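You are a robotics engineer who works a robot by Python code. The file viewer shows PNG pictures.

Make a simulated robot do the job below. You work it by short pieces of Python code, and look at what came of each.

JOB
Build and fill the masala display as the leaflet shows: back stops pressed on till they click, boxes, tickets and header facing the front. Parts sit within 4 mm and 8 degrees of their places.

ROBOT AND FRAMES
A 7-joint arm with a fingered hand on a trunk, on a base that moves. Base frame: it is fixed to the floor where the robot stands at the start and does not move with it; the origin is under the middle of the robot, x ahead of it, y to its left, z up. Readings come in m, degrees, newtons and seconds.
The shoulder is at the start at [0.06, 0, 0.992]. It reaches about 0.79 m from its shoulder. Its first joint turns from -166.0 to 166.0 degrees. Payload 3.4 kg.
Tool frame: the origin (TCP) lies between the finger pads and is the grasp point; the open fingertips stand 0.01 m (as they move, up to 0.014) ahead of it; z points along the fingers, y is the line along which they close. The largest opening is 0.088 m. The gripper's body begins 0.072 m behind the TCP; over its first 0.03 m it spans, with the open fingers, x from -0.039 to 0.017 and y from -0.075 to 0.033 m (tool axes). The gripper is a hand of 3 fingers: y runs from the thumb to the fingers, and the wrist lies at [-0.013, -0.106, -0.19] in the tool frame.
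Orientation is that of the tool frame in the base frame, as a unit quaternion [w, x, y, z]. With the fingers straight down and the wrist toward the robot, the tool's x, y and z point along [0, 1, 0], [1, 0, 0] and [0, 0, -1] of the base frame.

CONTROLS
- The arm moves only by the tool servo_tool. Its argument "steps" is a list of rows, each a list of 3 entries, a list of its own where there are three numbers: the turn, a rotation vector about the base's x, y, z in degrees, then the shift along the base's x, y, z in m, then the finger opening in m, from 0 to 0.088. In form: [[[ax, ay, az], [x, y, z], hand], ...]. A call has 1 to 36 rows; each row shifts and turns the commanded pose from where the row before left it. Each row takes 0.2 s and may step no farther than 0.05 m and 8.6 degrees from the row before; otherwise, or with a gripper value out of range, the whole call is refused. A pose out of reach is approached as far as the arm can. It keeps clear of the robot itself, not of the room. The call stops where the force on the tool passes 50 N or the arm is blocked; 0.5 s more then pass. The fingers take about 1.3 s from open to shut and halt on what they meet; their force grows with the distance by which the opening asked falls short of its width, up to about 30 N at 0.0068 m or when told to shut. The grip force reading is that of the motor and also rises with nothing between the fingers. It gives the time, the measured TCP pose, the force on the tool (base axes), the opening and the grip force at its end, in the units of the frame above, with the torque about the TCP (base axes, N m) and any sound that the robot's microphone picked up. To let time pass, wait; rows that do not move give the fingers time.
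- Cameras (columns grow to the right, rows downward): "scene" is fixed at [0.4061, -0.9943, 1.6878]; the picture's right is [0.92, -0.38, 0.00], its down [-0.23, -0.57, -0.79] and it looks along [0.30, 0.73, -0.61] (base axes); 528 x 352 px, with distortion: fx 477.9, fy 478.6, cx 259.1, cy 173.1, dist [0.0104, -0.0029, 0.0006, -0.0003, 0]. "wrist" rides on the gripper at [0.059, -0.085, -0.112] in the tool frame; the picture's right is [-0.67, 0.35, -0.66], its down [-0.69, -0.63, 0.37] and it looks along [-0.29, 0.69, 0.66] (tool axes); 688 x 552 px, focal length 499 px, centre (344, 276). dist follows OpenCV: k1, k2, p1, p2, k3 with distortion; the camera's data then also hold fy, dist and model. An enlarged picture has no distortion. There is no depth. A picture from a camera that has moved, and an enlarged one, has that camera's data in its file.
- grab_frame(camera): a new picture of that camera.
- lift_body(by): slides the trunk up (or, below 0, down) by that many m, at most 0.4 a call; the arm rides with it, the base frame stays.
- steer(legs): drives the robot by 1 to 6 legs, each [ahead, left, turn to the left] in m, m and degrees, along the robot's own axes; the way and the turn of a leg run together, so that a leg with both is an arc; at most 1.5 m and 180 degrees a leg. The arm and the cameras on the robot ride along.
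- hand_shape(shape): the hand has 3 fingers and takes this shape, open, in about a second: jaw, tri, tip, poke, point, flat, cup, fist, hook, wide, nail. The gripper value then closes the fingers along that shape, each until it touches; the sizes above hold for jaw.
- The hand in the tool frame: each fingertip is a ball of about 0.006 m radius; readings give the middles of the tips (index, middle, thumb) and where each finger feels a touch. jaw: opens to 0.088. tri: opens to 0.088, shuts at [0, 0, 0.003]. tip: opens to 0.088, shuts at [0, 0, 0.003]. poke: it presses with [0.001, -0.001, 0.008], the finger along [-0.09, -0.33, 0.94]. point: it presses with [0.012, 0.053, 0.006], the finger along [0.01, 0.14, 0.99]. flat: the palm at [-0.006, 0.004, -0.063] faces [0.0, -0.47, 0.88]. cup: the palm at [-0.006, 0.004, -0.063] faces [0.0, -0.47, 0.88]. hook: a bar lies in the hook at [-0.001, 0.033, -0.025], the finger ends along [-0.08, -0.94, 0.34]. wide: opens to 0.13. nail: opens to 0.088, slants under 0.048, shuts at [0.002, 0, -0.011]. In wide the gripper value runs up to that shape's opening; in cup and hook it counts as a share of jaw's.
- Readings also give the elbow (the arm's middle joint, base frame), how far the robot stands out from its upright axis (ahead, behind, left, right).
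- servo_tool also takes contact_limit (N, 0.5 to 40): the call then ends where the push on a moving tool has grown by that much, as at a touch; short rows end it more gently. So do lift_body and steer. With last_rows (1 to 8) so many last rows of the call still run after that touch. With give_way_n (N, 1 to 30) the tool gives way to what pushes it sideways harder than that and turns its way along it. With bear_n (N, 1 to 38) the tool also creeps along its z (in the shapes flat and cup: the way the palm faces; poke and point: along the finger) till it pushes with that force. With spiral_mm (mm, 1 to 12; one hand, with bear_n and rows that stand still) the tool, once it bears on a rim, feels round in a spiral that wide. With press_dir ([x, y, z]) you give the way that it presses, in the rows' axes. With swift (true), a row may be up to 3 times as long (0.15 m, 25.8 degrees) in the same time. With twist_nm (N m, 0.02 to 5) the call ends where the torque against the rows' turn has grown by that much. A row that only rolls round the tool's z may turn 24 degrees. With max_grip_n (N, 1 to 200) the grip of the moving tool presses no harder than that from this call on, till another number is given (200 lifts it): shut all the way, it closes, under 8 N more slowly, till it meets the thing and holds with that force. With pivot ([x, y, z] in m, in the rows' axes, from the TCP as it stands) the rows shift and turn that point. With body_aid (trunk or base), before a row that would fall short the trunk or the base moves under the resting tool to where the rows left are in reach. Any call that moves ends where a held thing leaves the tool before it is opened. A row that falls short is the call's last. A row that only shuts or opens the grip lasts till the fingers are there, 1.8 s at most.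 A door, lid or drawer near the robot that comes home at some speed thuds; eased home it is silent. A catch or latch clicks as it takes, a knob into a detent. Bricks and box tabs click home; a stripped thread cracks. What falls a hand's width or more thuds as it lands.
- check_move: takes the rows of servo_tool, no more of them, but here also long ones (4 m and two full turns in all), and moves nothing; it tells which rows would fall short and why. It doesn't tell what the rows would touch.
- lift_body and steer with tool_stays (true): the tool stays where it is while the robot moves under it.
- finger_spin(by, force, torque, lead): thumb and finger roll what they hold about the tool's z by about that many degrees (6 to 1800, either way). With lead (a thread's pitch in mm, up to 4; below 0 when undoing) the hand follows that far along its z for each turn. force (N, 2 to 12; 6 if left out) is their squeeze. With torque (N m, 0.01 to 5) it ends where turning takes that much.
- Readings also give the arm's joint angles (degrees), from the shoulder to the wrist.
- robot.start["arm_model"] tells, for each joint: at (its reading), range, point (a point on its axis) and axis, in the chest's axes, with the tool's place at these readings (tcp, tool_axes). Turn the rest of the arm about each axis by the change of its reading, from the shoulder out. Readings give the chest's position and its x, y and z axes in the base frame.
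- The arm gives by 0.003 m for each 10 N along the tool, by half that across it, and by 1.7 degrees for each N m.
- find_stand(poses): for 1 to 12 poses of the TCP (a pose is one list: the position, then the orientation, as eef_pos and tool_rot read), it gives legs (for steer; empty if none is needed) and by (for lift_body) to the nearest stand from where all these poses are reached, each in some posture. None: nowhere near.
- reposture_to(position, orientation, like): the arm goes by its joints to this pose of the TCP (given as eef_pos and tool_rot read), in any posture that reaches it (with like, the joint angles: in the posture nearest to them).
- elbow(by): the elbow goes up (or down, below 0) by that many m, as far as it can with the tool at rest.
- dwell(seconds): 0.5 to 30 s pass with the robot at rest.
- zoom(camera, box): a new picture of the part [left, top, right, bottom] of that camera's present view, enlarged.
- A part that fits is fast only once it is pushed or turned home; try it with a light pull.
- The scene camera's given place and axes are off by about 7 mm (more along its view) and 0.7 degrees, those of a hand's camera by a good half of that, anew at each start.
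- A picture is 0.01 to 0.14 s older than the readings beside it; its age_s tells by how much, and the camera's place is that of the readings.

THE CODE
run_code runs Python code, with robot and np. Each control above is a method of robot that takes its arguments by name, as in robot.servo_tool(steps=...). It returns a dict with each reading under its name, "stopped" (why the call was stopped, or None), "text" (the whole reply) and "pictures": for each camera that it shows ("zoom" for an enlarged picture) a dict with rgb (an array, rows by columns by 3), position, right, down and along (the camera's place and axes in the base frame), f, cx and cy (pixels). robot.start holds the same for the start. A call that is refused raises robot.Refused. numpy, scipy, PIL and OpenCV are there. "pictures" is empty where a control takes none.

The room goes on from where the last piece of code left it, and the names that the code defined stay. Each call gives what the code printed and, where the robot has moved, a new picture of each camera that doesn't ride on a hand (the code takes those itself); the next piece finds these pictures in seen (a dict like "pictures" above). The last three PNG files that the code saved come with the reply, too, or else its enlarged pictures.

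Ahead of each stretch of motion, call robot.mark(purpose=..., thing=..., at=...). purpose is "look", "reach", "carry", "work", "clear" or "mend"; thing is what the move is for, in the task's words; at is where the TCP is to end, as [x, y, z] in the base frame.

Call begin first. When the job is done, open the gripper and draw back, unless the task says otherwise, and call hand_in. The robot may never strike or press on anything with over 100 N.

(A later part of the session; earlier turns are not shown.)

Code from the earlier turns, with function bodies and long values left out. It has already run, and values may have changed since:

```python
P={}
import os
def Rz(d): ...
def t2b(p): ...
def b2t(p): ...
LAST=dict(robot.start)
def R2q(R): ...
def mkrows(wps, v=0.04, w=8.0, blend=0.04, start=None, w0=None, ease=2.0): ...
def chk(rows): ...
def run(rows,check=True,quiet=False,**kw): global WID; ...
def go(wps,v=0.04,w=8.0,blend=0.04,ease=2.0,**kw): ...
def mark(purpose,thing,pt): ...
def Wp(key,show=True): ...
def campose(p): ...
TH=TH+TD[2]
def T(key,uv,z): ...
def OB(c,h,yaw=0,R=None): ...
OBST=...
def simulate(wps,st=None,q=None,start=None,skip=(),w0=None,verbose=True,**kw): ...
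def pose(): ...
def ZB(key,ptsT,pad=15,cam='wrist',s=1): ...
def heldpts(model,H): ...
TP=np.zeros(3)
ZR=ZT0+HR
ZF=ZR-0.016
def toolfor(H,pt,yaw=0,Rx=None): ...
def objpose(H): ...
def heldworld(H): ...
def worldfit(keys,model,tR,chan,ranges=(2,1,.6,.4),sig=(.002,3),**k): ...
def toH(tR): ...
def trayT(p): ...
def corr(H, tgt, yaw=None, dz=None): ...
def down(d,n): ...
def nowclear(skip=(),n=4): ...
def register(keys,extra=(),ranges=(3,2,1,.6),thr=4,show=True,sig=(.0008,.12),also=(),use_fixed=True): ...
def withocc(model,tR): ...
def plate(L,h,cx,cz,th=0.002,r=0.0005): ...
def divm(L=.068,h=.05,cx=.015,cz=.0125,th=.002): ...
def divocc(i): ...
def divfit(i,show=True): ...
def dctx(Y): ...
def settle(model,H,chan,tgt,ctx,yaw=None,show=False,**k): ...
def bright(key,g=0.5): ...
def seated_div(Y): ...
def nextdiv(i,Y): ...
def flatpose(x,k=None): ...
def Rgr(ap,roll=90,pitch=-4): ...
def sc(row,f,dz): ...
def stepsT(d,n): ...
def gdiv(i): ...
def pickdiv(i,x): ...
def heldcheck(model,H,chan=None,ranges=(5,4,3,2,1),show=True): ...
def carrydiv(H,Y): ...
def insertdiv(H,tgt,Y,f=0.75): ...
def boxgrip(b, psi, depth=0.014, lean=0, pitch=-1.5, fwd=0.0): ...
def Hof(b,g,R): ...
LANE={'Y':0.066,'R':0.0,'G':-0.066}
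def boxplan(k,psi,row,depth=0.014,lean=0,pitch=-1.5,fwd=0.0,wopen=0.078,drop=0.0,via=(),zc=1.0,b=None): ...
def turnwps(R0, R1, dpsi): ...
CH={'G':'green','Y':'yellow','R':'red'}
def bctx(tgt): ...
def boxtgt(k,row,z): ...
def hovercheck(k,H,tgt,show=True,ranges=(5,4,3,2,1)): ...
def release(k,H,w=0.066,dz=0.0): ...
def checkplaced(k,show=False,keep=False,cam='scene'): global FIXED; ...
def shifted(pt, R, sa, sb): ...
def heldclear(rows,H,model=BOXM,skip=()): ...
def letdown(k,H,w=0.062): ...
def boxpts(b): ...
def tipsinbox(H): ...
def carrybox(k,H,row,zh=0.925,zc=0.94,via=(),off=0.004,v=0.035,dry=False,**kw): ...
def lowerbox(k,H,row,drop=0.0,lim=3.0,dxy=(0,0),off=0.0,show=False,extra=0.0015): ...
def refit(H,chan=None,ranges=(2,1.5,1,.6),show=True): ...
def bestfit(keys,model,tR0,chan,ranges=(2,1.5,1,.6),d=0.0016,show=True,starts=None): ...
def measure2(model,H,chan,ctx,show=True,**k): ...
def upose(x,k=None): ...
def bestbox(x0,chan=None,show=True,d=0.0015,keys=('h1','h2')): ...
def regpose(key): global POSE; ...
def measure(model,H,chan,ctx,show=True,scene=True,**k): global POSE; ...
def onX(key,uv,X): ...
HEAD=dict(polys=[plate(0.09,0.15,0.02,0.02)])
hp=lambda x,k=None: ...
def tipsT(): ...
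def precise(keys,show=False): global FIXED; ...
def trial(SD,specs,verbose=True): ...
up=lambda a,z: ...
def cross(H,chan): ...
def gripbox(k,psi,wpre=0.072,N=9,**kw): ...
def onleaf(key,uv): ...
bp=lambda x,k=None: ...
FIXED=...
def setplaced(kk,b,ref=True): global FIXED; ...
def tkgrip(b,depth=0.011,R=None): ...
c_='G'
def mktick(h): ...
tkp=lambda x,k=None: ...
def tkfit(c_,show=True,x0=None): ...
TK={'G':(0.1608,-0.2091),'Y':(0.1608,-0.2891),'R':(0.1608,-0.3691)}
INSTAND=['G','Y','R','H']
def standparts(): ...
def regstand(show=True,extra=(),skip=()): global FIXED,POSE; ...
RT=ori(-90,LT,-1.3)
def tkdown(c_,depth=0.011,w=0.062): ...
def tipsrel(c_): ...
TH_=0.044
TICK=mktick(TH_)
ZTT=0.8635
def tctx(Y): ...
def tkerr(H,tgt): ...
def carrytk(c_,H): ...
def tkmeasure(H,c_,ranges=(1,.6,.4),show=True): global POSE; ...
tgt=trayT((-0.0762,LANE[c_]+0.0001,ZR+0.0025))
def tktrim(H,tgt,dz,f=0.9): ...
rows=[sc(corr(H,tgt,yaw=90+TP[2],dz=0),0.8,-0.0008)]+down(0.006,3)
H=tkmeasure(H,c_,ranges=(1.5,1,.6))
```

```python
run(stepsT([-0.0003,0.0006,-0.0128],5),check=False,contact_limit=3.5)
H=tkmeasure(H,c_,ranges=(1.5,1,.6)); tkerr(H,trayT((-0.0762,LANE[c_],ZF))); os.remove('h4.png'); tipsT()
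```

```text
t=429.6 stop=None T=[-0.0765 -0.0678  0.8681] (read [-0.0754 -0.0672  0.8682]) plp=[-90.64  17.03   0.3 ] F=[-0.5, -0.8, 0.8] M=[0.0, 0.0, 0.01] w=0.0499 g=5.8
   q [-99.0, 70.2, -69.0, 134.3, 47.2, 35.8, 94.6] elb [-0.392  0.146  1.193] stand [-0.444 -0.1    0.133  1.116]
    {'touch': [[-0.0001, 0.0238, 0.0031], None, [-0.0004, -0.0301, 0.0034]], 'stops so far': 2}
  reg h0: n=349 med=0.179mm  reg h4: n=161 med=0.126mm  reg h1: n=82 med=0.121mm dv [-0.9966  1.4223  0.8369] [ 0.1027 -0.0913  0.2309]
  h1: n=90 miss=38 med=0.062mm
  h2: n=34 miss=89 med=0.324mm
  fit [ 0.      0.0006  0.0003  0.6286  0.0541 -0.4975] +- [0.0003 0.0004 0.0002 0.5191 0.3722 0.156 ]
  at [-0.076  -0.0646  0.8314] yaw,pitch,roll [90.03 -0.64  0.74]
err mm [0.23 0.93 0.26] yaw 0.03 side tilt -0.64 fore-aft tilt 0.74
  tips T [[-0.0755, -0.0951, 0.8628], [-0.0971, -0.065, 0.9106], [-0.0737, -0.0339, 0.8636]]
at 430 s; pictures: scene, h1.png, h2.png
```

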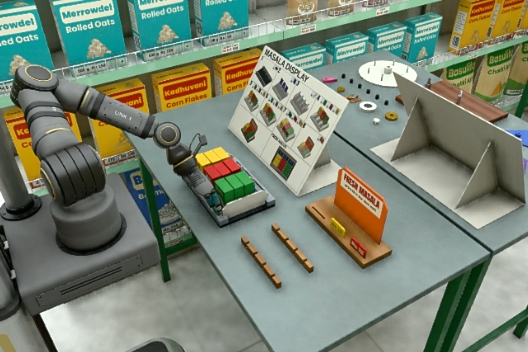

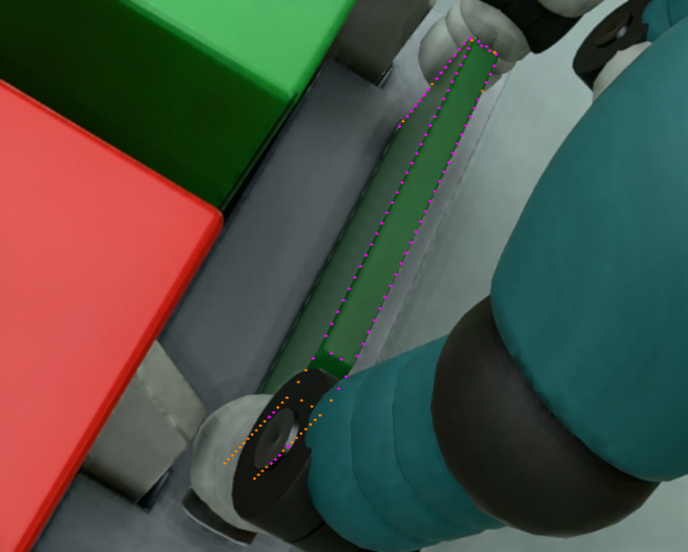

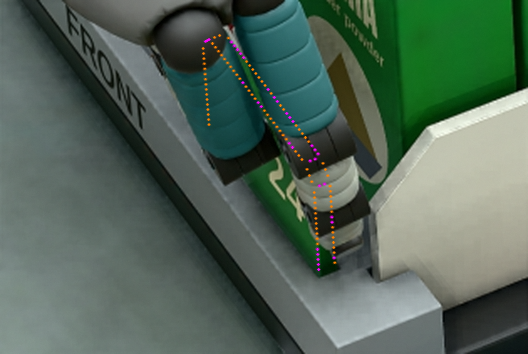

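```python
def tkrelease_and_next(c_,nxt):
    global FIXED
    p=b2t(pose()[0]); mark('clear',{'G':'green','Y':'yellow','R':'red'}[c_]+' ticket',p+[-0.004,0,0.08])
    run([[[0,0,0],[0,0,0],0.062]],quiet=True)
    FIXED.append((dict(TICK,name='t'+c_),t2b(trayT((-0.076,LANE[c_],ZF))),Rz(TH+90+TP[2]))); OBST['pt'+c_]=OB(trayT((-0.076,LANE[c_],ZF+.022)),[.002,.027,.022])
    g=tkgrip(TK[nxt])
    wps=[(p+[-0.004,0,0.025],None,0.062),(np.r_[p[0]-0.002,p[1],0.955],RT,0.064),(np.array([0.06,min(p[1]-0.08,-0.16),0.955]),RT,0.066),(np.r_[g[0]-0.006,g[1],0.92],RT,0.066),(g+[0,0,0.028],RT,0.064)]
    simulate(wps,skip=['table','tray','pt'+c_],blend=0.02)
    mark('reach',{'G':'green','Y':'yellow','R':'red'}[nxt]+' ticket',g); go(wps,blend=0.02)
    regstand()
tkrelease_and_next('G','Y'); c_='Y'
ZB('now',np.array([[-0.09,-0.12,0.82],[-0.05,0.12,0.92],[-0.09,0.12,0.82],[-0.05,-0.12,0.92]]),3,cam='scene',s=2)
```

```text
14 rows; q [-30.  77. -65.  80.  41.  33.  73.] margin 10 elb [-0.14 -0.    1.16] [(-0.001, 'fingers', 'div-0.099'), (0.001, 'thumb', 'div-0.033'), (0.011, 'fingers', 'pG3'), (0.012, 'fingers', 'tY'), (0.012, 'thumb', 'pR3'), (0.012, 'thumb', 'tY')]
t=434.7 stop=None T=[ 0.1606 -0.2903  0.8827] (read [ 0.1611 -0.2899  0.8818]) plp=[-90.59  18.14  -1.21] F=[-0.4, -0.2, 0.7] M=[0.0, 0.02, 0.03] w=0.065 g=0.0
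   q [-29.2, 77.1, -64.8, 79.2, 40.6, 33.5, 73.8] elb [-0.145 -0.003  1.157] stand [-0.443 -0.101  0.133  1.117]
    {'stops so far': 2}
  reg r0: n=222 med=0.060mm dv [-0.0041 -0.1678  3.276 ] [-0.251  -0.0028  0.0255]
  true TCP [ 0.1601 -0.2922  0.8802]
at 435 s; pictures: scene, r0.png, now.png
```

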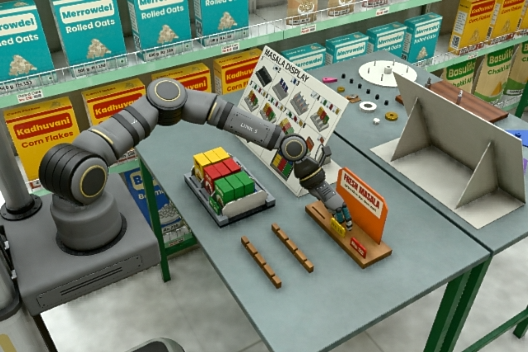

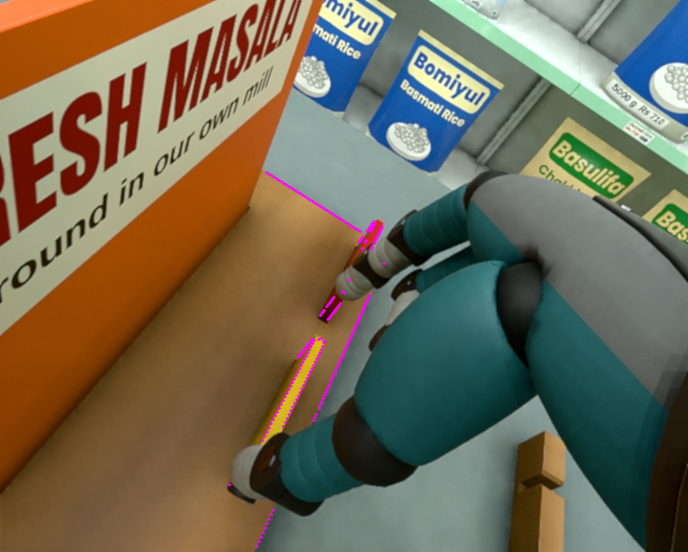

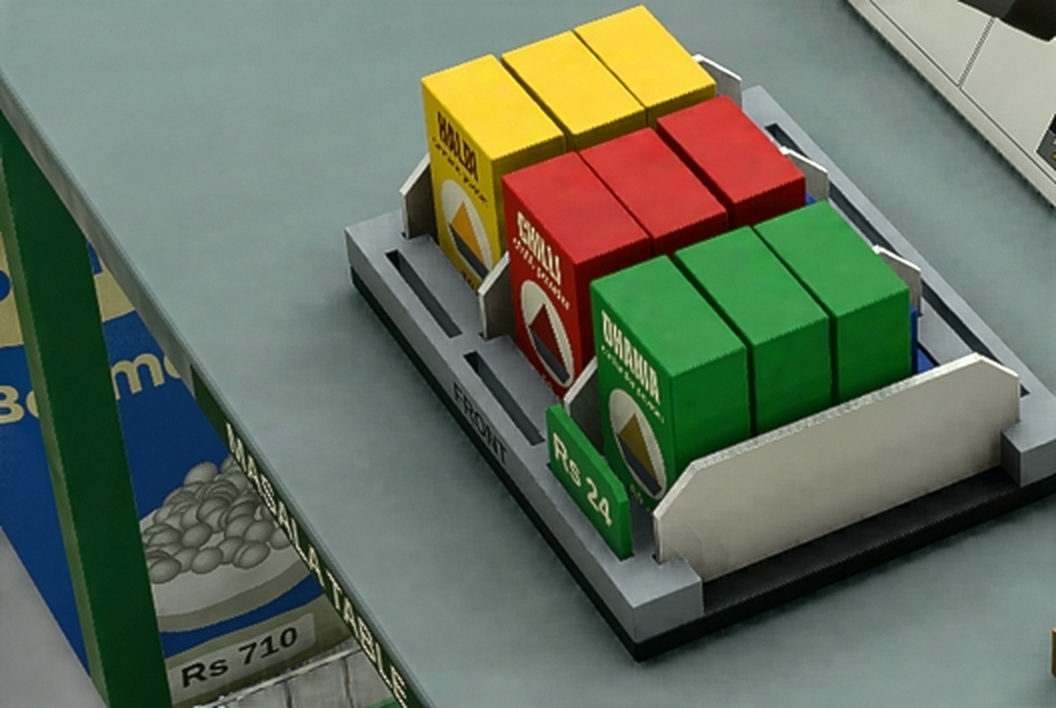

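```python
def regstand(show=True,extra=(),wt=0.5):
    global FIXED,POSE
    raw=campose(robot.grab_frame(camera='wrist')['pictures']['wrist']); POSE=raw
    Wp('r0',False); keep=FIXED; FIXED=[(dict(m,ref=(m is not HEAD)),t,R) for m,t,R in standparts()]
    try: register(['r0'],extra=extra,show=show,sig=(.0003,.02))
    finally: FIXED=keep
    regpose('r0'); print('  TCP by pictures',b2t(pose()[0]),'read',b2t(raw[0]))
regstand(False)
def tkdown(c_,depth=0.011,w=0.063):
    g=tkgrip(TK[c_],depth)+[0,-0.001,0]
    run(mkrows([(g,RT,w)],v=0.01,ease=1)+[[[0,0,0],[0,0,0],w]],contact_limit=4)
    regstand(); tipsrel(c_)
    ZB('t2',[np.array([TK[c_][0]+a,TK[c_][1]+c,z]) for a in (-.01,.01) for c in (-.05,.05) for z in (0.834,0.88)],pad=2,cam='scene',s=1)
tkdown(c_)
```

```text
reg r0: n=217 med=0.080mm dv [-0.3561  1.0593  0.3106] [-0.0064 -0.0002  0.0135]
  TCP by pictures [ 0.1603 -0.2897  0.8817] read [ 0.1606 -0.2903  0.8827]
t=436.4 stop=None T=[ 0.1597 -0.2885  0.8567] (read [ 0.1601 -0.2886  0.8576]) plp=[-90.14  18.14  -1.17] F=[-0.2, -0.3, -0.8] M=[-0.02, 0.02, -0.01] w=0.065 g=0.0
   q [-28.5, 79.9, -63.0, 78.3, 41.2, 31.2, 74.9] elb [-0.141 -0.003  1.147] stand [-0.443 -0.1    0.133  1.117]
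    {'stops so far': 2}
  reg r0: n=252 med=0.089mm dv [ 0.0848 -0.7553  1.225 ] [-0.2544  0.0007  0.0831]
  TCP by pictures [ 0.1596 -0.2894  0.8559] read [ 0.1597 -0.2885  0.8567]
  tips rel ticket top centre mm [[-0.2, -38.8, -11.8], [-0.2, 37.0, -11.0]]
at 436 s; pictures: scene, r0.png, t2.png
```

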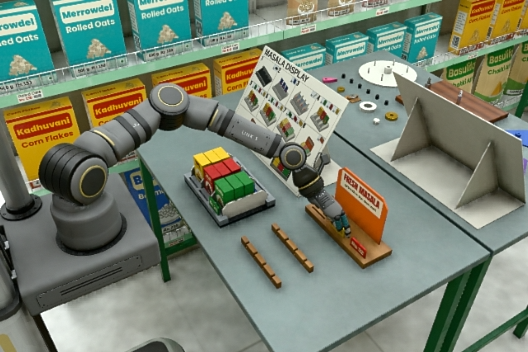

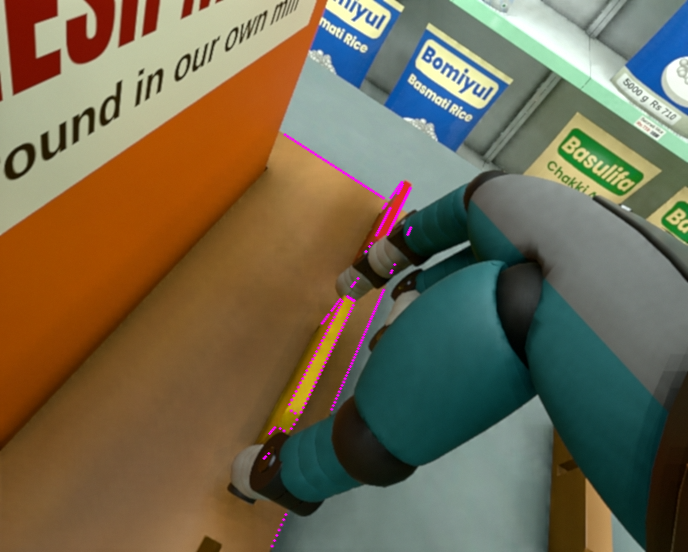

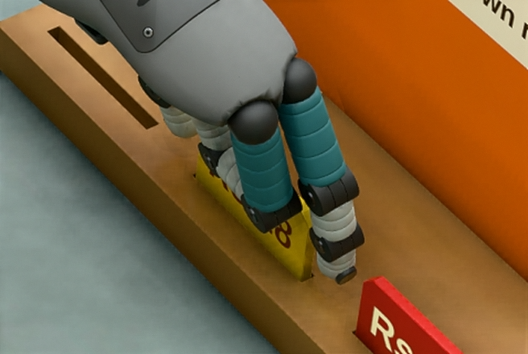

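```python
TN={'G':'green ticket','Y':'yellow ticket','R':'red ticket'}
def tklift(c_):
    run([[[0,0,0],[0,0,0],0.0]],max_grip_n=6); print(LAST['fingertips'],LAST.get('touch'))
    assert LAST['touch'][0] is not None and LAST['touch'][2] is not None and LAST['width']>0.045
    regstand(False); tipsrel(c_)
    H=toH((t2b([TK[c_][0],TK[c_][1],ZTT-TH_]),Rz(TH+90)))
    F=Rz(-TH)@np.array(LAST['contact_force']); dy=float(np.clip(F[1]*0.0005,-0.001,0.001)) if abs(F[1])>1.2 else 0
    mark('carry',TN[c_],trayT((-0.077,LANE[c_],0.866)))
    run(stepsT([0,dy,0.001],1)+stepsT([0,0,0.027],6),check=False,contact_limit=6); print(LAST['fingertips'],LAST.get('touch'))
    INSTAND.remove(c_); OBST.pop('t'+c_)
    regstand(False,extra=[(TICK,*heldworld(H))])
    ZB('h1',heldpts(TICK,H),pad=25); ZB('h2',heldpts(TICK,H),pad=6,cam='scene'); P['h1']['dv']=P['r0']['dv']; regpose('r0')
    H2=toH(worldfit(['h1','h2'],TICK,heldworld(H),CH[c_],ranges=(2.5,1.5,1,.6),sig=(.001,2),show=True)); print('slip',((H2[0]-H[0])*1000).round(1)); return H2
H=tklift(c_)
```

```text
t=438.0 stop=None T=[ 0.1609 -0.2885  0.8569] (read [ 0.1602 -0.2883  0.8565]) plp=[-90.07  18.17  -1.19] F=[-0.1, 0.4, 0.6] M=[0.01, 0.01, 0.0] w=0.0485 g=5.9
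   q [-28.5, 79.9, -63.0, 78.4, 41.3, 31.1, 74.9] elb [-0.141 -0.003  1.147] stand [-0.443 -0.1    0.133  1.117]
    {'mean force': [0.1, 0.01, 0.0], 'touch': [[0.001, 0.0262, 0.0032], None, [-0.0005, -0.0285, 0.0018]], 'stops so far': 2}
[[0.0011, 0.0309, 0.0032], [-0.0075, -0.0034, -0.0454], [0.0001, -0.0316, 0.0023]] [[0.001, 0.0262, 0.0032], None, [-0.0005, -0.0285, 0.0018]]
  reg r0: n=243 med=0.104mm dv [ 0.3839 -0.076   2.461 ] [-0.4276  0.1706  0.0102]
  TCP by pictures [ 0.1594 -0.2897  0.855 ] read [ 0.1609 -0.2885  0.8569]
  tips rel ticket top centre mm [[0.5, -31.6, -10.6], [-0.4, 30.9, -11.2]]
t=440.2 stop=None T=[ 0.1593 -0.2886  0.8844] (read [ 0.1606 -0.2881  0.8851]) plp=[-90.15  18.13  -1.27] F=[-1.2, 0.6, 0.1] M=[0.02, 0.03, 0.01] w=0.0497 g=5.6
   q [-30.0, 78.1, -65.9, 79.7, 43.2, 33.6, 72.0] elb [-0.147 -0.002  1.159] stand [-0.443 -0.101  0.133  1.121]
    {'touch': [[0.0001, 0.026, 0.004], None, [-0.0001, -0.028, 0.0027]], 'stops so far': 2}
[[0.0001, 0.0304, 0.0035], [-0.0064, -0.0017, -0.0487], [0.0, -0.0319, 0.0029]] [[0.0001, 0.026, 0.004], None, [-0.0001, -0.028, 0.0027]]
  reg r0: n=147 med=0.078mm dv [-1.1866  1.0262  0.0581] [ 0.0013 -0.004   0.1251]
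  TCP by pictures [ 0.1598 -0.2876  0.8833] read [ 0.1593 -0.2886  0.8844]
  h1: n=138 miss=57 med=0.100mm
  h2: n=90 miss=105 med=0.067mm
  fit [-0.0003 -0.001  -0.0007 -0.1293  0.1594 -0.4009] +- [0.0001 0.0002 0.0001 0.3449 0.1302 0.1288]
  at [ 0.161  -0.2882  0.847 ] yaw,pitch,roll [89.72  0.46 -0.12]
slip [-0.6  0.9  0.6]
at 440 s; pictures: scene, h1.png, h2.png
```

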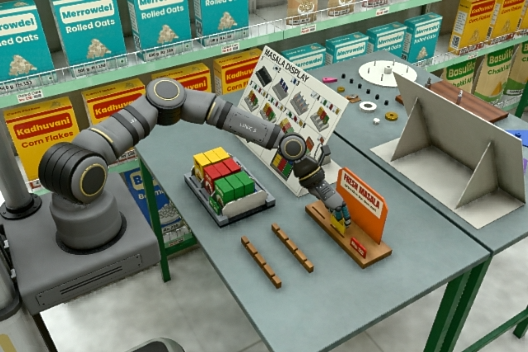

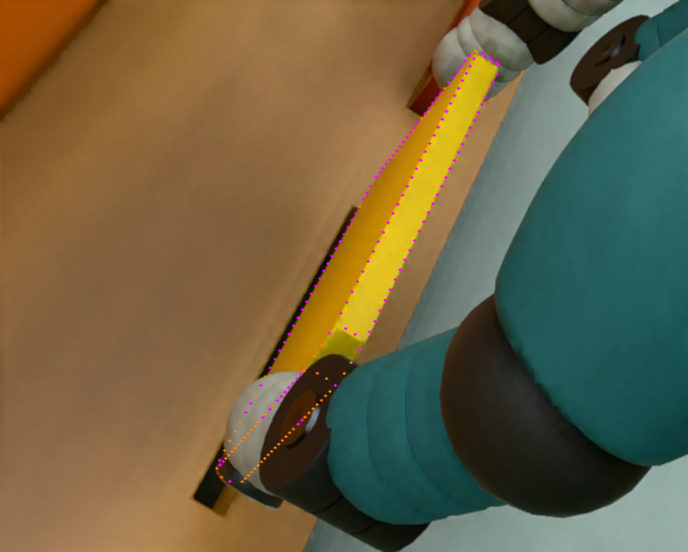

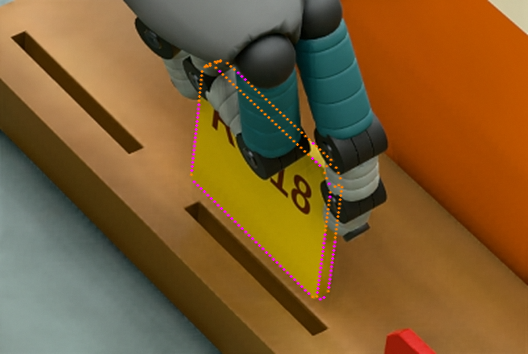

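```python
print(OBST.keys()); print(H); print(objpose(H)); print(TK)
```

```text
dict_keys(['table', 'leaflet', 'leaflet2', 'shelf', 'header', 'rib0', 'rib1', 'tray', 'stopL', 'stopR', 'stopM', 'rackbars', 'div-0.099', 'div-0.033', 'div0.033', 'div0.099', 'pY2', 'pG1', 'tstand', 'pR1', 'pY1', 'pG2', 'header2', 'header3', 'pR2', 'pY3', 'pG3', 'pR3', 'tR', 'chest', 'ptG'])
(array([-0.0102, -0.0003,  0.0348]), array([[ 0.0056, -0.9502,  0.3107],
       [-0.9997, -0.0008,  0.0154],
       [-0.0145, -0.3104, -0.9502]]))
(array([ 0.161 , -0.2882,  0.847 ]), array([89.7194,  0.4589, -0.1192]))
{'G': (0.1608, -0.2091), 'Y': (0.1608, -0.2891), 'R': (0.1608, -0.3691)}
at 440 s; pictures: none, as the robot has not moved
```

```python
def carrytk(c_,H):
    tgt=trayT((-0.076,LANE[c_],ZR+0.005)); pt,R2=toolfor(H,tgt,90+TP[2]); p,R=pose(); p=b2t(p)
    wps=[(np.r_[p[0]-0.01,p[1],0.93],None,0),(np.array([0.06,min(pt[1]-0.07,-0.12),0.975]),R2,0),(np.r_[pt[0]-0.003,pt[1],0.975],R2,0),(pt+[-0.002,0,0.02],R2,0),(pt,R2,0)]
    simulate([(a,b,0.05) for a,b,c in wps],w0=0.05,skip=['table','tray'],blend=0.02)
    rows=mkrows(wps,v=0.03,blend=0.02,ease=2.5); heldclear(rows,H,TICK,skip=['table','tray'])
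    ok,t=chk(rows+down(0.022,1)); print(ok,'' if ok else t); assert ok
    return rows,tgt,pt
rows,tgt,pt=carrytk(c_,H); print(tgt,pt,len(rows))
```

```text
16 rows; q [-111.   80.  -74.  115.   43.   60.  113.] margin 28 elb [-0.44  0.15  1.16] [(-0.001, 'fingers', 'div0.033'), (0.001, 'thumb', 'div0.099'), (0.007, 'fingers', 'pR3'), (0.007, 'fingers', 'pY3'), (0.011, 'thumb', 'pY3'), (0.027, 'fingers', 'tR')]
held [(0.008, 'div0.033'), (0.008, 'div0.099'), (0.012, 'tstand'), (0.017, 'pY3'), (0.02, 'pR3'), (0.024, 'pG1')]
True 
[-0.0761  0.0664  0.8521] [-0.0772  0.0667  0.8883] 21
at 440 s; pictures: scene
```

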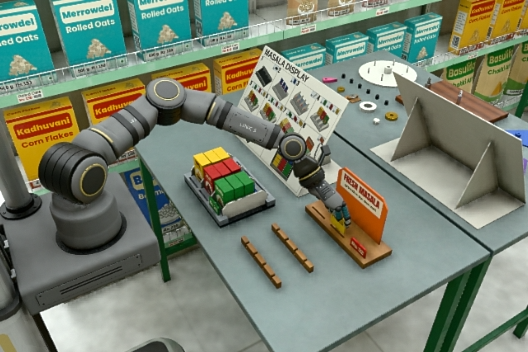

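```python
print(LAST['fingertips']); t_,R_=pose()
ptx,R2=toolfor(H,tgt,90+TP[2])
print([ (ptx+Rz(-TH)@R2@np.array(a)).round(4).tolist() for a in LAST['fingertips']])
mark('carry','yellow ticket',pt+[0,0,-0.021])
run(rows); print('  touch',LAST.get('touch'))
H2=tkmeasure(H,c_,ranges=(1.5,1,.6)); tkerr(H2,tgt); print('slip',((H2[0]-H[0])*1000).round(1))
```

```text
[[0.0001, 0.0304, 0.0035], [-0.0064, -0.0017, -0.0487], [0.0, -0.0319, 0.0029]]
[[-0.0759, 0.0363, 0.8855], [-0.0984, 0.0691, 0.9326], [-0.0763, 0.0985, 0.8851]]
t=445.2 stop=None T=[-0.0786  0.0653  0.8881] (read [-0.0773  0.0645  0.8886]) plp=[-90.01  17.74  -0.75] F=[-0.3, -0.5, -1.3] M=[0.02, 0.03, -0.05] w=0.0496 g=6.1
   q [-106.3, 67.1, -67.7, 115.2, 28.0, 54.3, 122.3] elb [-0.423  0.142  1.205] stand [-0.444 -0.1    0.133  1.116]
    {'touch': [[0.0, 0.0264, 0.0031], None, [0.0001, -0.0284, 0.0035]], 'stops so far': 2}
  touch [[0.0, 0.0264, 0.0031], None, [0.0001, -0.0284, 0.0035]]
  reg h0: n=1348 med=0.216mm  reg h4: n=400 med=0.137mm  reg h1: n=278 med=0.144mm dv [-1.1824  0.7005  1.1363] [0.2006 0.1655 0.2031]
  h1: n=141 miss=54 med=0.050mm
  h2: n=93 miss=97 med=0.067mm
  fit [-0.      0.0009  0.0003  0.1834  0.0744  0.2124] +- [0.0001 0.0002 0.0002 0.3426 0.1    0.0959]
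  at [-0.077   0.0653  0.8508] yaw,pitch,roll [90.   -0.01  0.29]
err mm [-0.86 -1.14 -1.28] yaw -0.0 side tilt -0.01 fore-aft tilt 0.29
slip [ 0.2 -0.9 -0.2]
at 445 s; pictures: scene, h4.png, h1.png, h2.png
```

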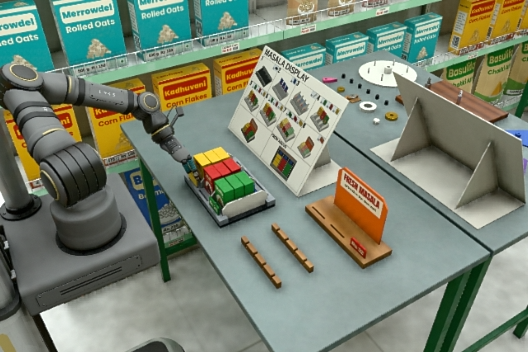

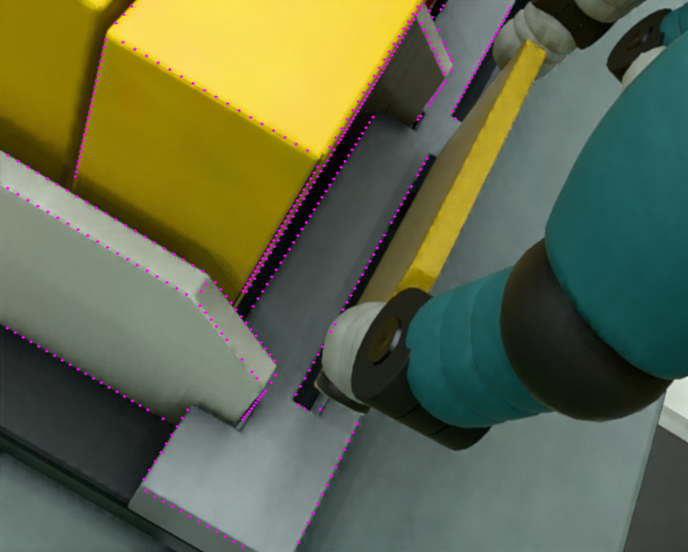

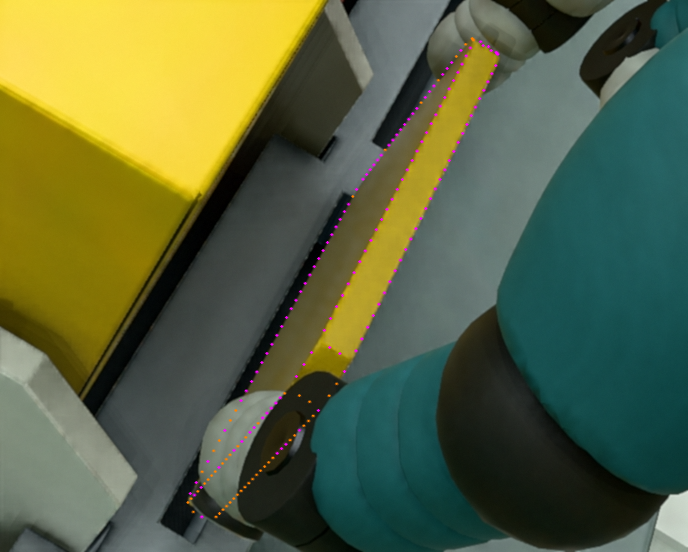

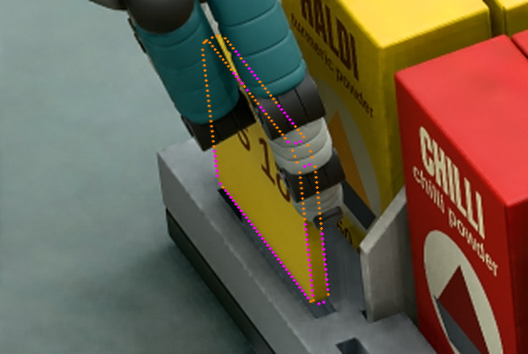

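```python
H=H2; tgt=trayT((-0.0762,LANE[c_]+0.0001,ZR+0.0025))
H=tktrim(H,tgt,-0.0013)
```

```text
t=446.1 stop=None T=[-0.078   0.0662  0.8865] (read [-0.0764  0.0664  0.8872]) plp=[-90.03  17.74  -0.81] F=[-0.3, -0.5, -0.3] M=[0.0, -0.02, 0.0] w=0.0496 g=6.0
   q [-106.1, 67.2, -67.6, 114.9, 28.0, 54.5, 122.3] elb [-0.424  0.141  1.204] stand [-0.444 -0.1    0.133  1.116]
    {'touch': [[0.0006, 0.0264, 0.0031], None, [-0.0002, -0.0284, 0.0025]], 'stops so far': 2}
  reg h0: n=1331 med=0.224mm  reg h4: n=382 med=0.156mm  reg h1: n=268 med=0.183mm dv [-1.0954 -0.3489  0.112 ] [0.1038 0.2139 0.0941]
  h1: n=133 miss=62 med=0.044mm
  h2: n=86 miss=104 med=0.064mm
  fit [ 0.      0.     -0.0001  0.0938 -0.0049  0.0249] +- [0.     0.0002 0.0001 0.2684 0.0727 0.0734]
  at [-0.0763  0.0664  0.8504] yaw,pitch,roll [90.01 -0.11  0.42]
err mm [ 0.03 -0.17  0.75] yaw 0.01 side tilt -0.11 fore-aft tilt 0.42
at 446 s; pictures: scene, h1.png, h2.png
```

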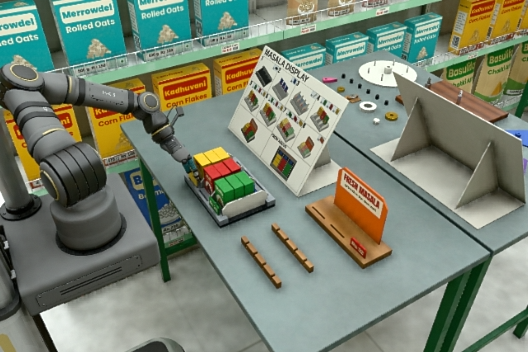

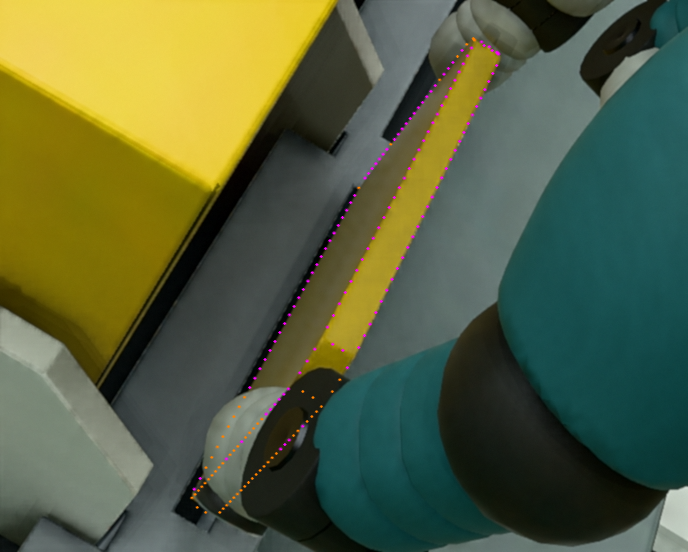

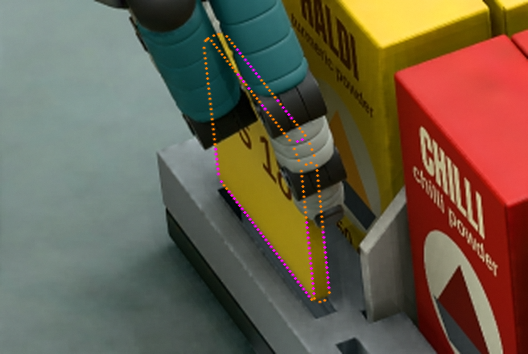

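```python
run([sc(corr(H,tgt,yaw=90+TP[2],dz=0),0.8,-0.001)]+down(0.006,3),check=False,contact_limit=2.5)
H2=tkmeasure(H,c_,ranges=(1.5,1,.6)); tkerr(H2,trayT((-0.076,LANE[c_],ZF)));  print('slip',((H2[0]-H[0])*1000).round(1))
```

```text
t=447.3 stop=None T=[-0.0769  0.0654  0.8813] (read [-0.0764  0.0658  0.8812]) plp=[-90.    18.45  -0.84] F=[-0.3, 0.0, 0.1] M=[-0.02, -0.02, -0.03] w=0.0496 g=6.1
   q [-106.0, 68.1, -66.8, 114.9, 28.6, 53.4, 123.1] elb [-0.424  0.143  1.203] stand [-0.444 -0.1    0.133  1.116]
    {'touch': [[-0.0004, 0.026, 0.003], None, [-0.0007, -0.0276, 0.0034]], 'stops so far': 2}
  reg h0: n=1260 med=0.213mm  reg h4: n=336 med=0.129mm  reg h1: n=219 med=0.146mm dv [-0.9143  1.0632  0.2249] [0.036  0.07   0.1626]
  h1: n=109 miss=46 med=0.059mm
  h2: n=49 miss=101 med=0.150mm
  fit [-0.0005 -0.0007 -0.0008 -0.3223  0.8839  0.0165] +- [0.0002 0.0004 0.0002 0.4537 0.2433 0.1442]
  at [-0.076   0.066   0.8433] yaw,pitch,roll [90.08 -0.02  0.51]
err mm [ 0.14 -0.43 12.22] yaw 0.08 side tilt -0.02 fore-aft tilt 0.51
slip [-0.9  0.6  0.6]
at 447 s; pictures: scene, h4.png, h1.png, h2.png
```

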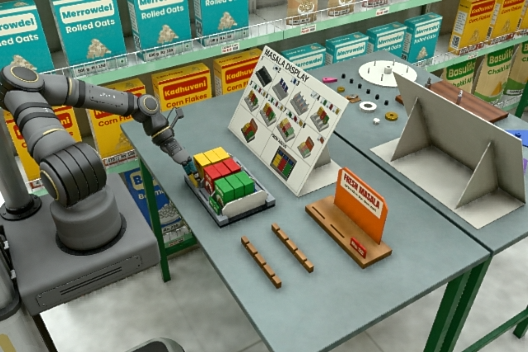

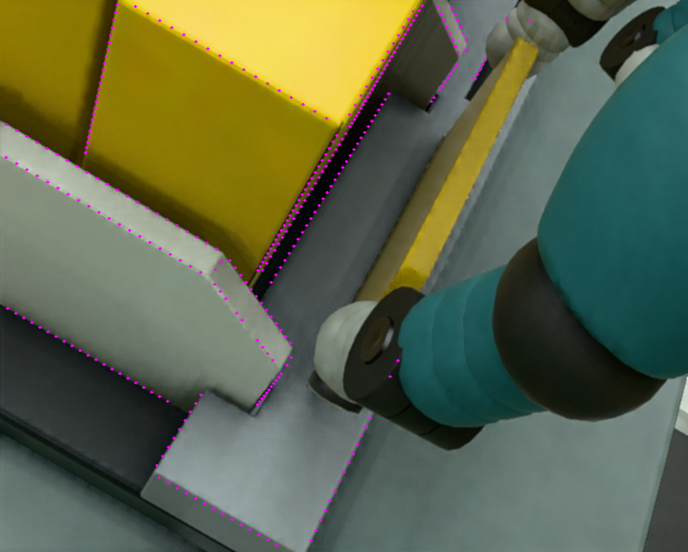

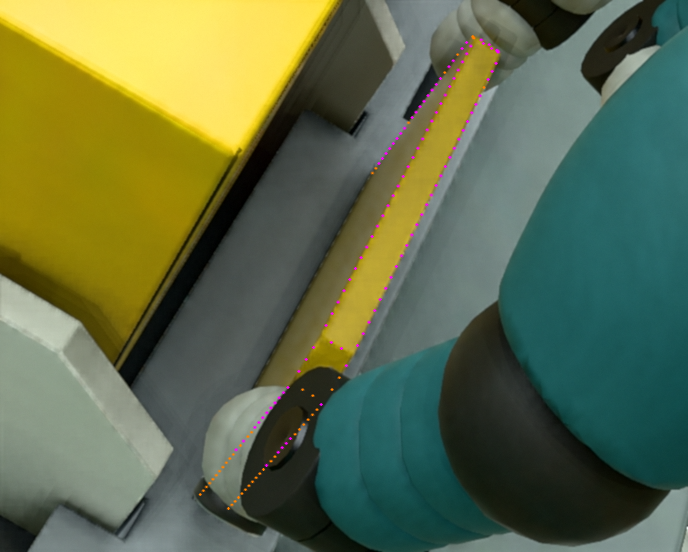

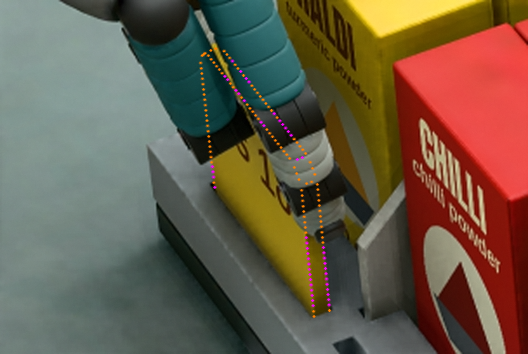

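```python
H=H2
run(stepsT([-0.0002,0.0003,-0.0128],5),check=False,contact_limit=3.5)
H2=tkmeasure(H,c_,ranges=(1.5,1,.6)); tkerr(H2,trayT((-0.076,LANE[c_],ZF)));  print('slip',((H2[0]-H[0])*1000).round(1))
```

```text
t=448.6 stop=None T=[-0.0768  0.0659  0.867 ] (read [-0.0767  0.0674  0.8677]) plp=[-90.08  18.51  -0.78] F=[-0.4, -0.7, 0.6] M=[0.0, -0.01, 0.03] w=0.05 g=6.4
   q [-105.0, 69.5, -64.9, 114.1, 29.7, 52.3, 123.8] elb [-0.419  0.147  1.195] stand [-0.444 -0.1    0.133  1.116]
    {'touch': [[0.0008, 0.026, 0.0035], None, [-0.0001, -0.0281, 0.0032]], 'stops so far': 2}
  reg h0: n=1206 med=0.231mm  reg h4: n=348 med=0.108mm  reg h1: n=211 med=0.099mm dv [-0.5837  0.4287 -0.583 ] [0.0879 0.0632 0.0712]
  h1: n=103 miss=22 med=0.070mm
  h2: n=36 miss=84 med=0.233mm
  fit [-0.0009 -0.001  -0.0002 -0.7224  1.5232  0.0473] +- [0.0003 0.0005 0.0002 0.4806 0.3727 0.1382]
  at [-0.0767  0.0657  0.8299] yaw,pitch,roll [90.14  0.43  2.12]
err mm [-0.62 -0.72 -1.21] yaw 0.14 side tilt 0.43 fore-aft tilt 2.12
slip [-1.1  0.8 -0.1]
at 449 s; pictures: scene, h4.png, h1.png, h2.png
```

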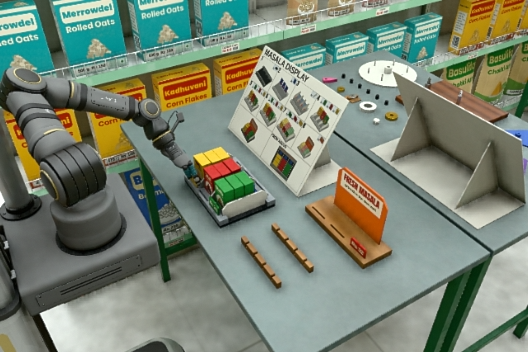

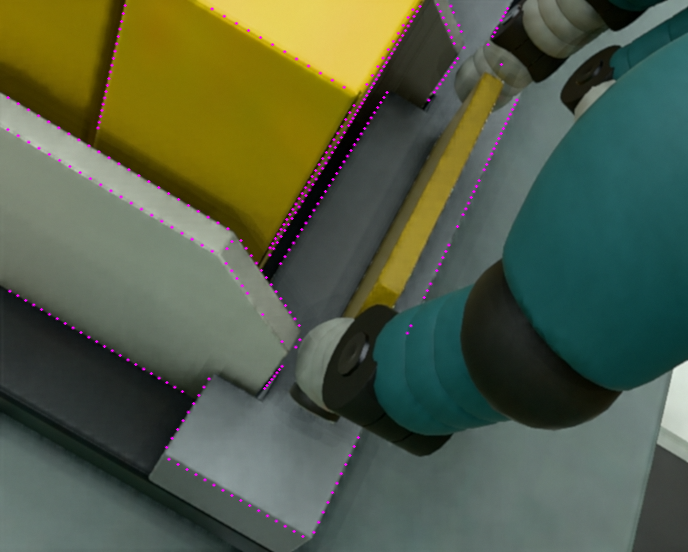

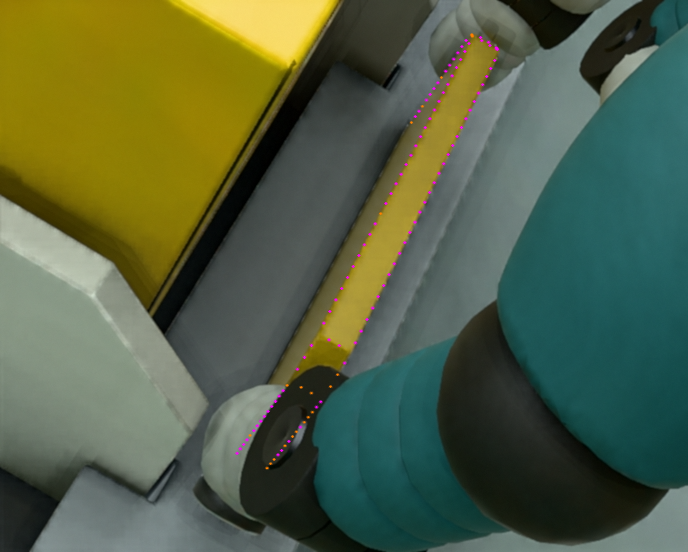

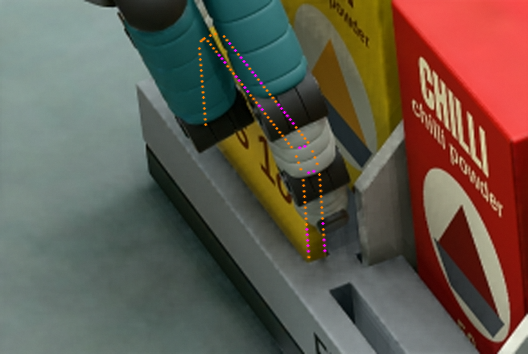

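```python
p=b2t(pose()[0]); g=tkgrip(TK['R'],0.009)
wps=[(p+[-0.004,0,0.025],None,0.062),(np.r_[p[0]-0.002,p[1],0.955],RT,0.064),(np.array([0.06,min(p[1]-0.08,-0.16),0.955]),RT,0.066),(np.r_[g[0]-0.006,g[1],0.92],RT,0.066),(g+[0,0,0.028],RT,0.064),(g,RT,0.063)]
simulate(wps,skip=['table','tray'],blend=0.02,w0=0.062)
print(chk(mkrows(wps,blend=0.02,w0=0.062)))
```

```text
18 rows; q [-11.  75. -52.  71.  24.  26.  77.] margin 26 elb [-0.13 -0.08  1.16] [(-0.003, 'fingers', 'div0.033'), (0.002, 'thumb', 'div0.099'), (0.003, 'thumb', 'tR'), (0.004, 'fingers', 'tR'), (0.006, 'fingers', 'pR3'), (0.007, 'fingers', 'tstand')]
(True, 'every row is in reach\nfingertips at the last pose, as now bent (base frame): [[0.92, -0.37, 0.855], [0.893, -0.341, 0.902], [0.911, -0.309, 0.854]]')
at 449 s; pictures: scene
```

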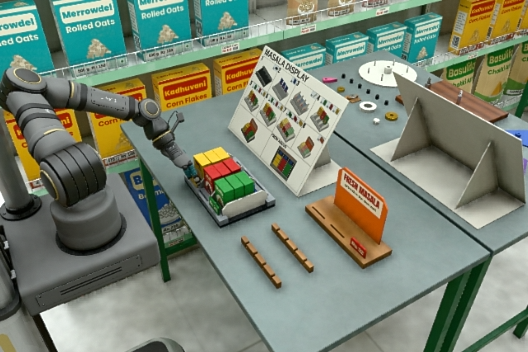

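```python
tkrelease_and_next('Y','R'); c_='R'
ZB('t2',[trayT((-0.076+a,y,z)) for a in (-.015,.015) for y in (-.11,.11) for z in (0.84,0.885)],pad=4,cam='scene',s=1)
```

```text
18 rows; q [-12.  71. -53.  72.  24.  28.  75.] margin 27 elb [-0.13 -0.07  1.18] [(-0.003, 'fingers', 'div0.033'), (0.002, 'thumb', 'div0.099'), (0.006, 'fingers', 'pR3'), (0.01, 'fingers', 'pY3'), (0.012, 'fingers', 'tR'), (0.012, 'thumb', 'tR')]
t=454.4 stop=None T=[ 0.1598 -0.3698  0.882 ] (read [ 0.1609 -0.37    0.8847]) plp=[-90.35  17.91  -1.26] F=[0.4, 0.2, 0.5] M=[0.0, -0.01, -0.02] w=0.0665 g=0.0
   q [-11.9, 71.8, -53.0, 71.7, 24.7, 28.2, 74.9] elb [-0.134 -0.074  1.181] stand [-0.443 -0.1    0.131  1.117]
    {'stops so far': 2}
  reg r0: n=140 med=0.037mm dv [-0.074  -0.0054 -0.0549] [ 0.0004 -0.0037 -0.0007]
  TCP by pictures [ 0.1599 -0.3697  0.882 ] read [ 0.1598 -0.3698  0.882 ]
at 454 s; pictures: scene, r0.png, t2.png
```

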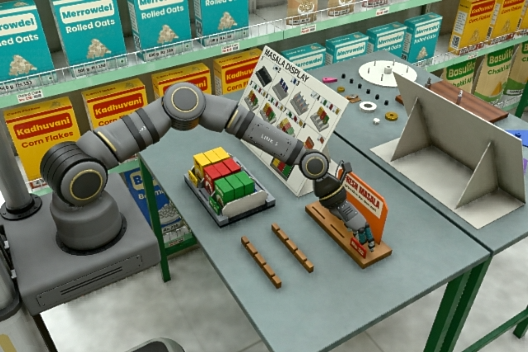

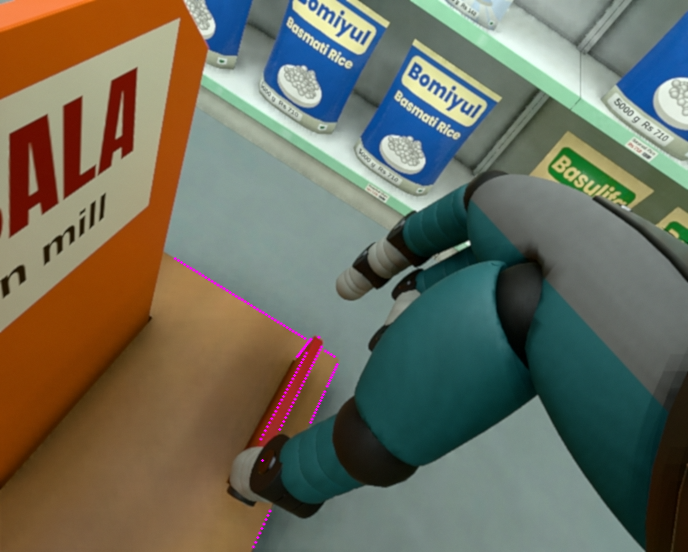

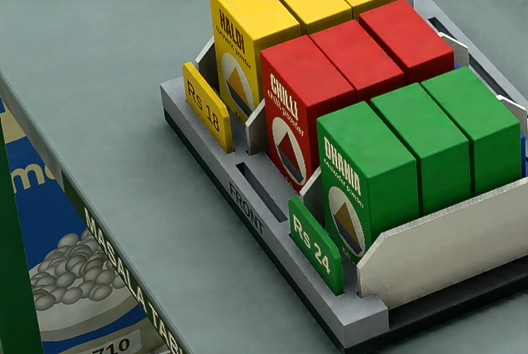

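```python
print(TICK['polys'][0]['V'])
tkdown('R',0.0085)
```

```text
[[-0.0265 -0.0015  0.0005]
 [-0.0265  0.0015  0.0005]
 [ 0.0265 -0.0015  0.0005]
 [ 0.0265  0.0015  0.0005]
 [ 0.0265 -0.0015  0.0398]
 [ 0.0265  0.0015  0.0398]
 [ 0.0228 -0.0015  0.0435]
 [ 0.0228  0.0015  0.0435]
 [-0.0228 -0.0015  0.0435]
 [-0.0228  0.0015  0.0435]
 [-0.0265 -0.0015  0.0398]
 [-0.0265  0.0015  0.0398]]
t=456.1 stop=None T=[ 0.1586 -0.3672  0.8586] (read [ 0.1595 -0.3666  0.8592]) plp=[-90.37  17.86  -1.26] F=[0.0, -0.7, 0.5] M=[-0.02, -0.02, -0.01] w=0.0655 g=0.1
   q [-11.6, 74.8, -52.2, 70.9, 25.3, 26.5, 76.5] elb [-0.127 -0.076  1.167] stand [-0.443 -0.1    0.133  1.117]
    {'stops so far': 2}
  reg r0: n=165 med=0.061mm dv [-0.2643 -0.3557  0.0455] [ 0.0007 -0.0023  0.0044]
  TCP by pictures [ 0.159  -0.3673  0.8587] read [ 0.1586 -0.3672  0.8586]
  tips rel ticket top centre mm [[-0.6, -35.5, -7.0], [-0.8, 39.9, -8.7]]
at 456 s; pictures: scene, r0.png, t2.png
```

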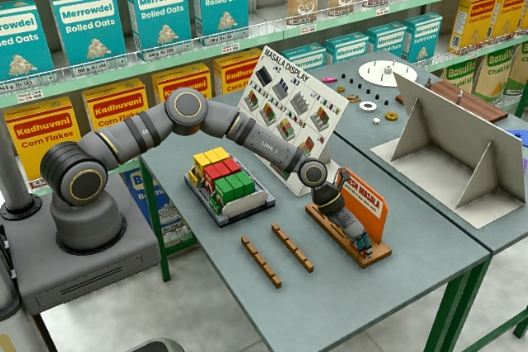

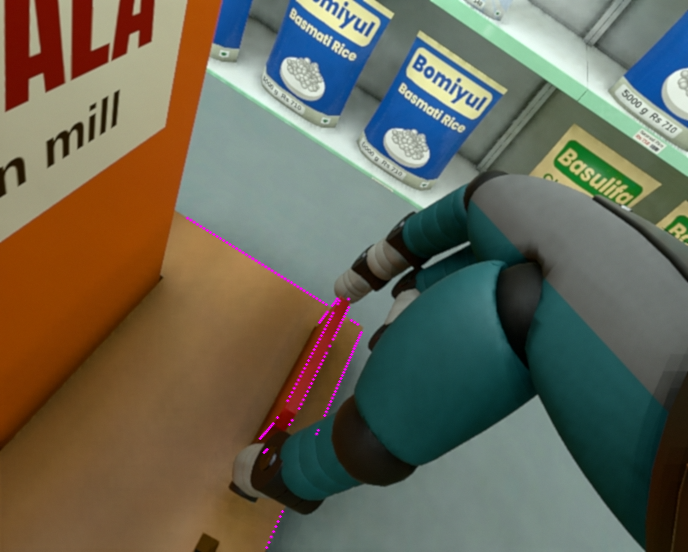

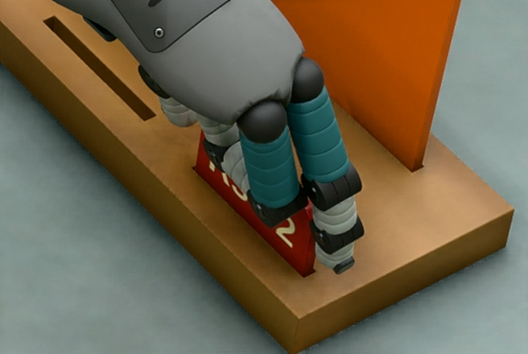

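```python
run(stepsT([0.0006,-0.002,-0.0008],1),check=False)
regstand(False); tipsrel('R')
```

```text
t=456.7 stop=None T=[ 0.1597 -0.3707  0.8585] (read [ 0.1593 -0.3707  0.8575]) plp=[-90.23  17.88  -1.22] F=[0.1, 0.3, -0.3] M=[-0.01, 0.0, -0.02] w=0.0656 g=0.1
   q [-11.1, 75.2, -52.1, 70.1, 25.3, 26.6, 76.4] elb [-0.126 -0.075  1.165] stand [-0.444 -0.101  0.133  1.117]
    {'stops so far': 2}
  reg r0: n=156 med=0.073mm dv [-0.7647  1.1246 -0.0072] [-0.0046  0.0035  0.0072]
  TCP by pictures [ 0.1597 -0.3697  0.8576] read [ 0.1597 -0.3707  0.8585]
  tips rel ticket top centre mm [[0.2, -37.9, -8.1], [-0.2, 37.5, -9.8]]
at 457 s; pictures: scene
```

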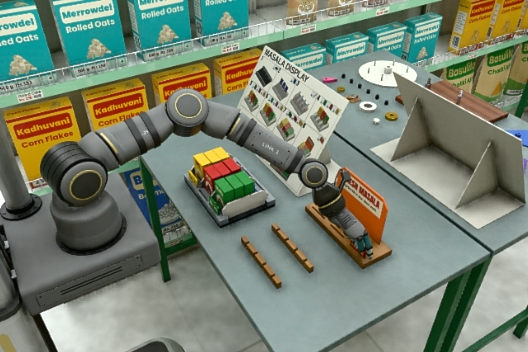

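```python
H=tklift('R'); print(objpose(H))
```

```text
t=458.1 stop=None T=[ 0.1597 -0.3707  0.8587] (read [ 0.1593 -0.3708  0.8577]) plp=[-90.23  17.92  -1.22] F=[0.2, 0.3, -0.2] M=[0.0, -0.02, -0.02] w=0.0522 g=6.3
   q [-11.1, 75.2, -52.1, 70.2, 25.3, 26.6, 76.4] elb [-0.126 -0.075  1.165] stand [-0.444 -0.101  0.131  1.117]
    {'mean force': [-0.11, 0.02, 0.1], 'touch': [[-0.0005, 0.0234, 0.004], None, [-0.0003, -0.0301, 0.0026]], 'stops so far': 2}
[[0.0, 0.029, 0.0039], [-0.008, -0.0027, -0.0395], [-0.0002, -0.035, 0.002]] [[-0.0005, 0.0234, 0.004], None, [-0.0003, -0.0301, 0.0026]]
  reg r0: n=150 med=0.076mm dv [-0.875   0.9471 -0.0933] [-0.0076  0.006   0.0048]
  TCP by pictures [ 0.1599 -0.3697  0.8579] read [ 0.1597 -0.3707  0.8587]
  tips rel ticket top centre mm [[0.2, -29.7, -8.7], [-0.4, 34.3, -8.4]]
t=459.9 stop=None T=[ 0.1606 -0.3706  0.8855] (read [ 0.1618 -0.3703  0.8851]) plp=[-90.39  17.93  -1.28] F=[-0.3, -0.4, -0.3] M=[0.0, -0.02, 0.02] w=0.0498 g=6.2
   q [-11.7, 71.5, -53.0, 71.5, 24.5, 28.4, 74.9] elb [-0.132 -0.074  1.182] stand [-0.443 -0.1    0.133  1.117]
    {'touch': [[0.0001, 0.0244, 0.0024], None, [0.0001, -0.031, 0.0025]], 'stops so far': 2}
[[-0.0003, 0.0277, 0.0029], [-0.0083, -0.0021, -0.0493], [0.0001, -0.0338, 0.0037]] [[0.0001, 0.0244, 0.0024], None, [0.0001, -0.031, 0.0025]]
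  reg r0: n=71 med=0.029mm dv [-0.5257  0.9776 -0.0173] [-0.0012 -0.0028 -0.0011]
  TCP by pictures [ 0.1605 -0.3698  0.8847] read [ 0.1606 -0.3706  0.8855]
  h1: n=132 miss=63 med=0.121mm
  h2: n=92 miss=103 med=0.064mm
  fit [ 0.0002  0.0005 -0.0003 -0.9032 -1.0102 -0.4509] +- [0.0001 0.0002 0.0002 0.2994 0.1829 0.1348]
  at [ 0.1618 -0.3688  0.846 ] yaw,pitch,roll [89.39  1.11 -0.89]
slip [ 0.2 -0.5  0.4]
(array([ 0.1618, -0.3688,  0.846 ]), array([89.3907,  1.1053, -0.8881]))
at 460 s; pictures: scene, h1.png, h2.png
```

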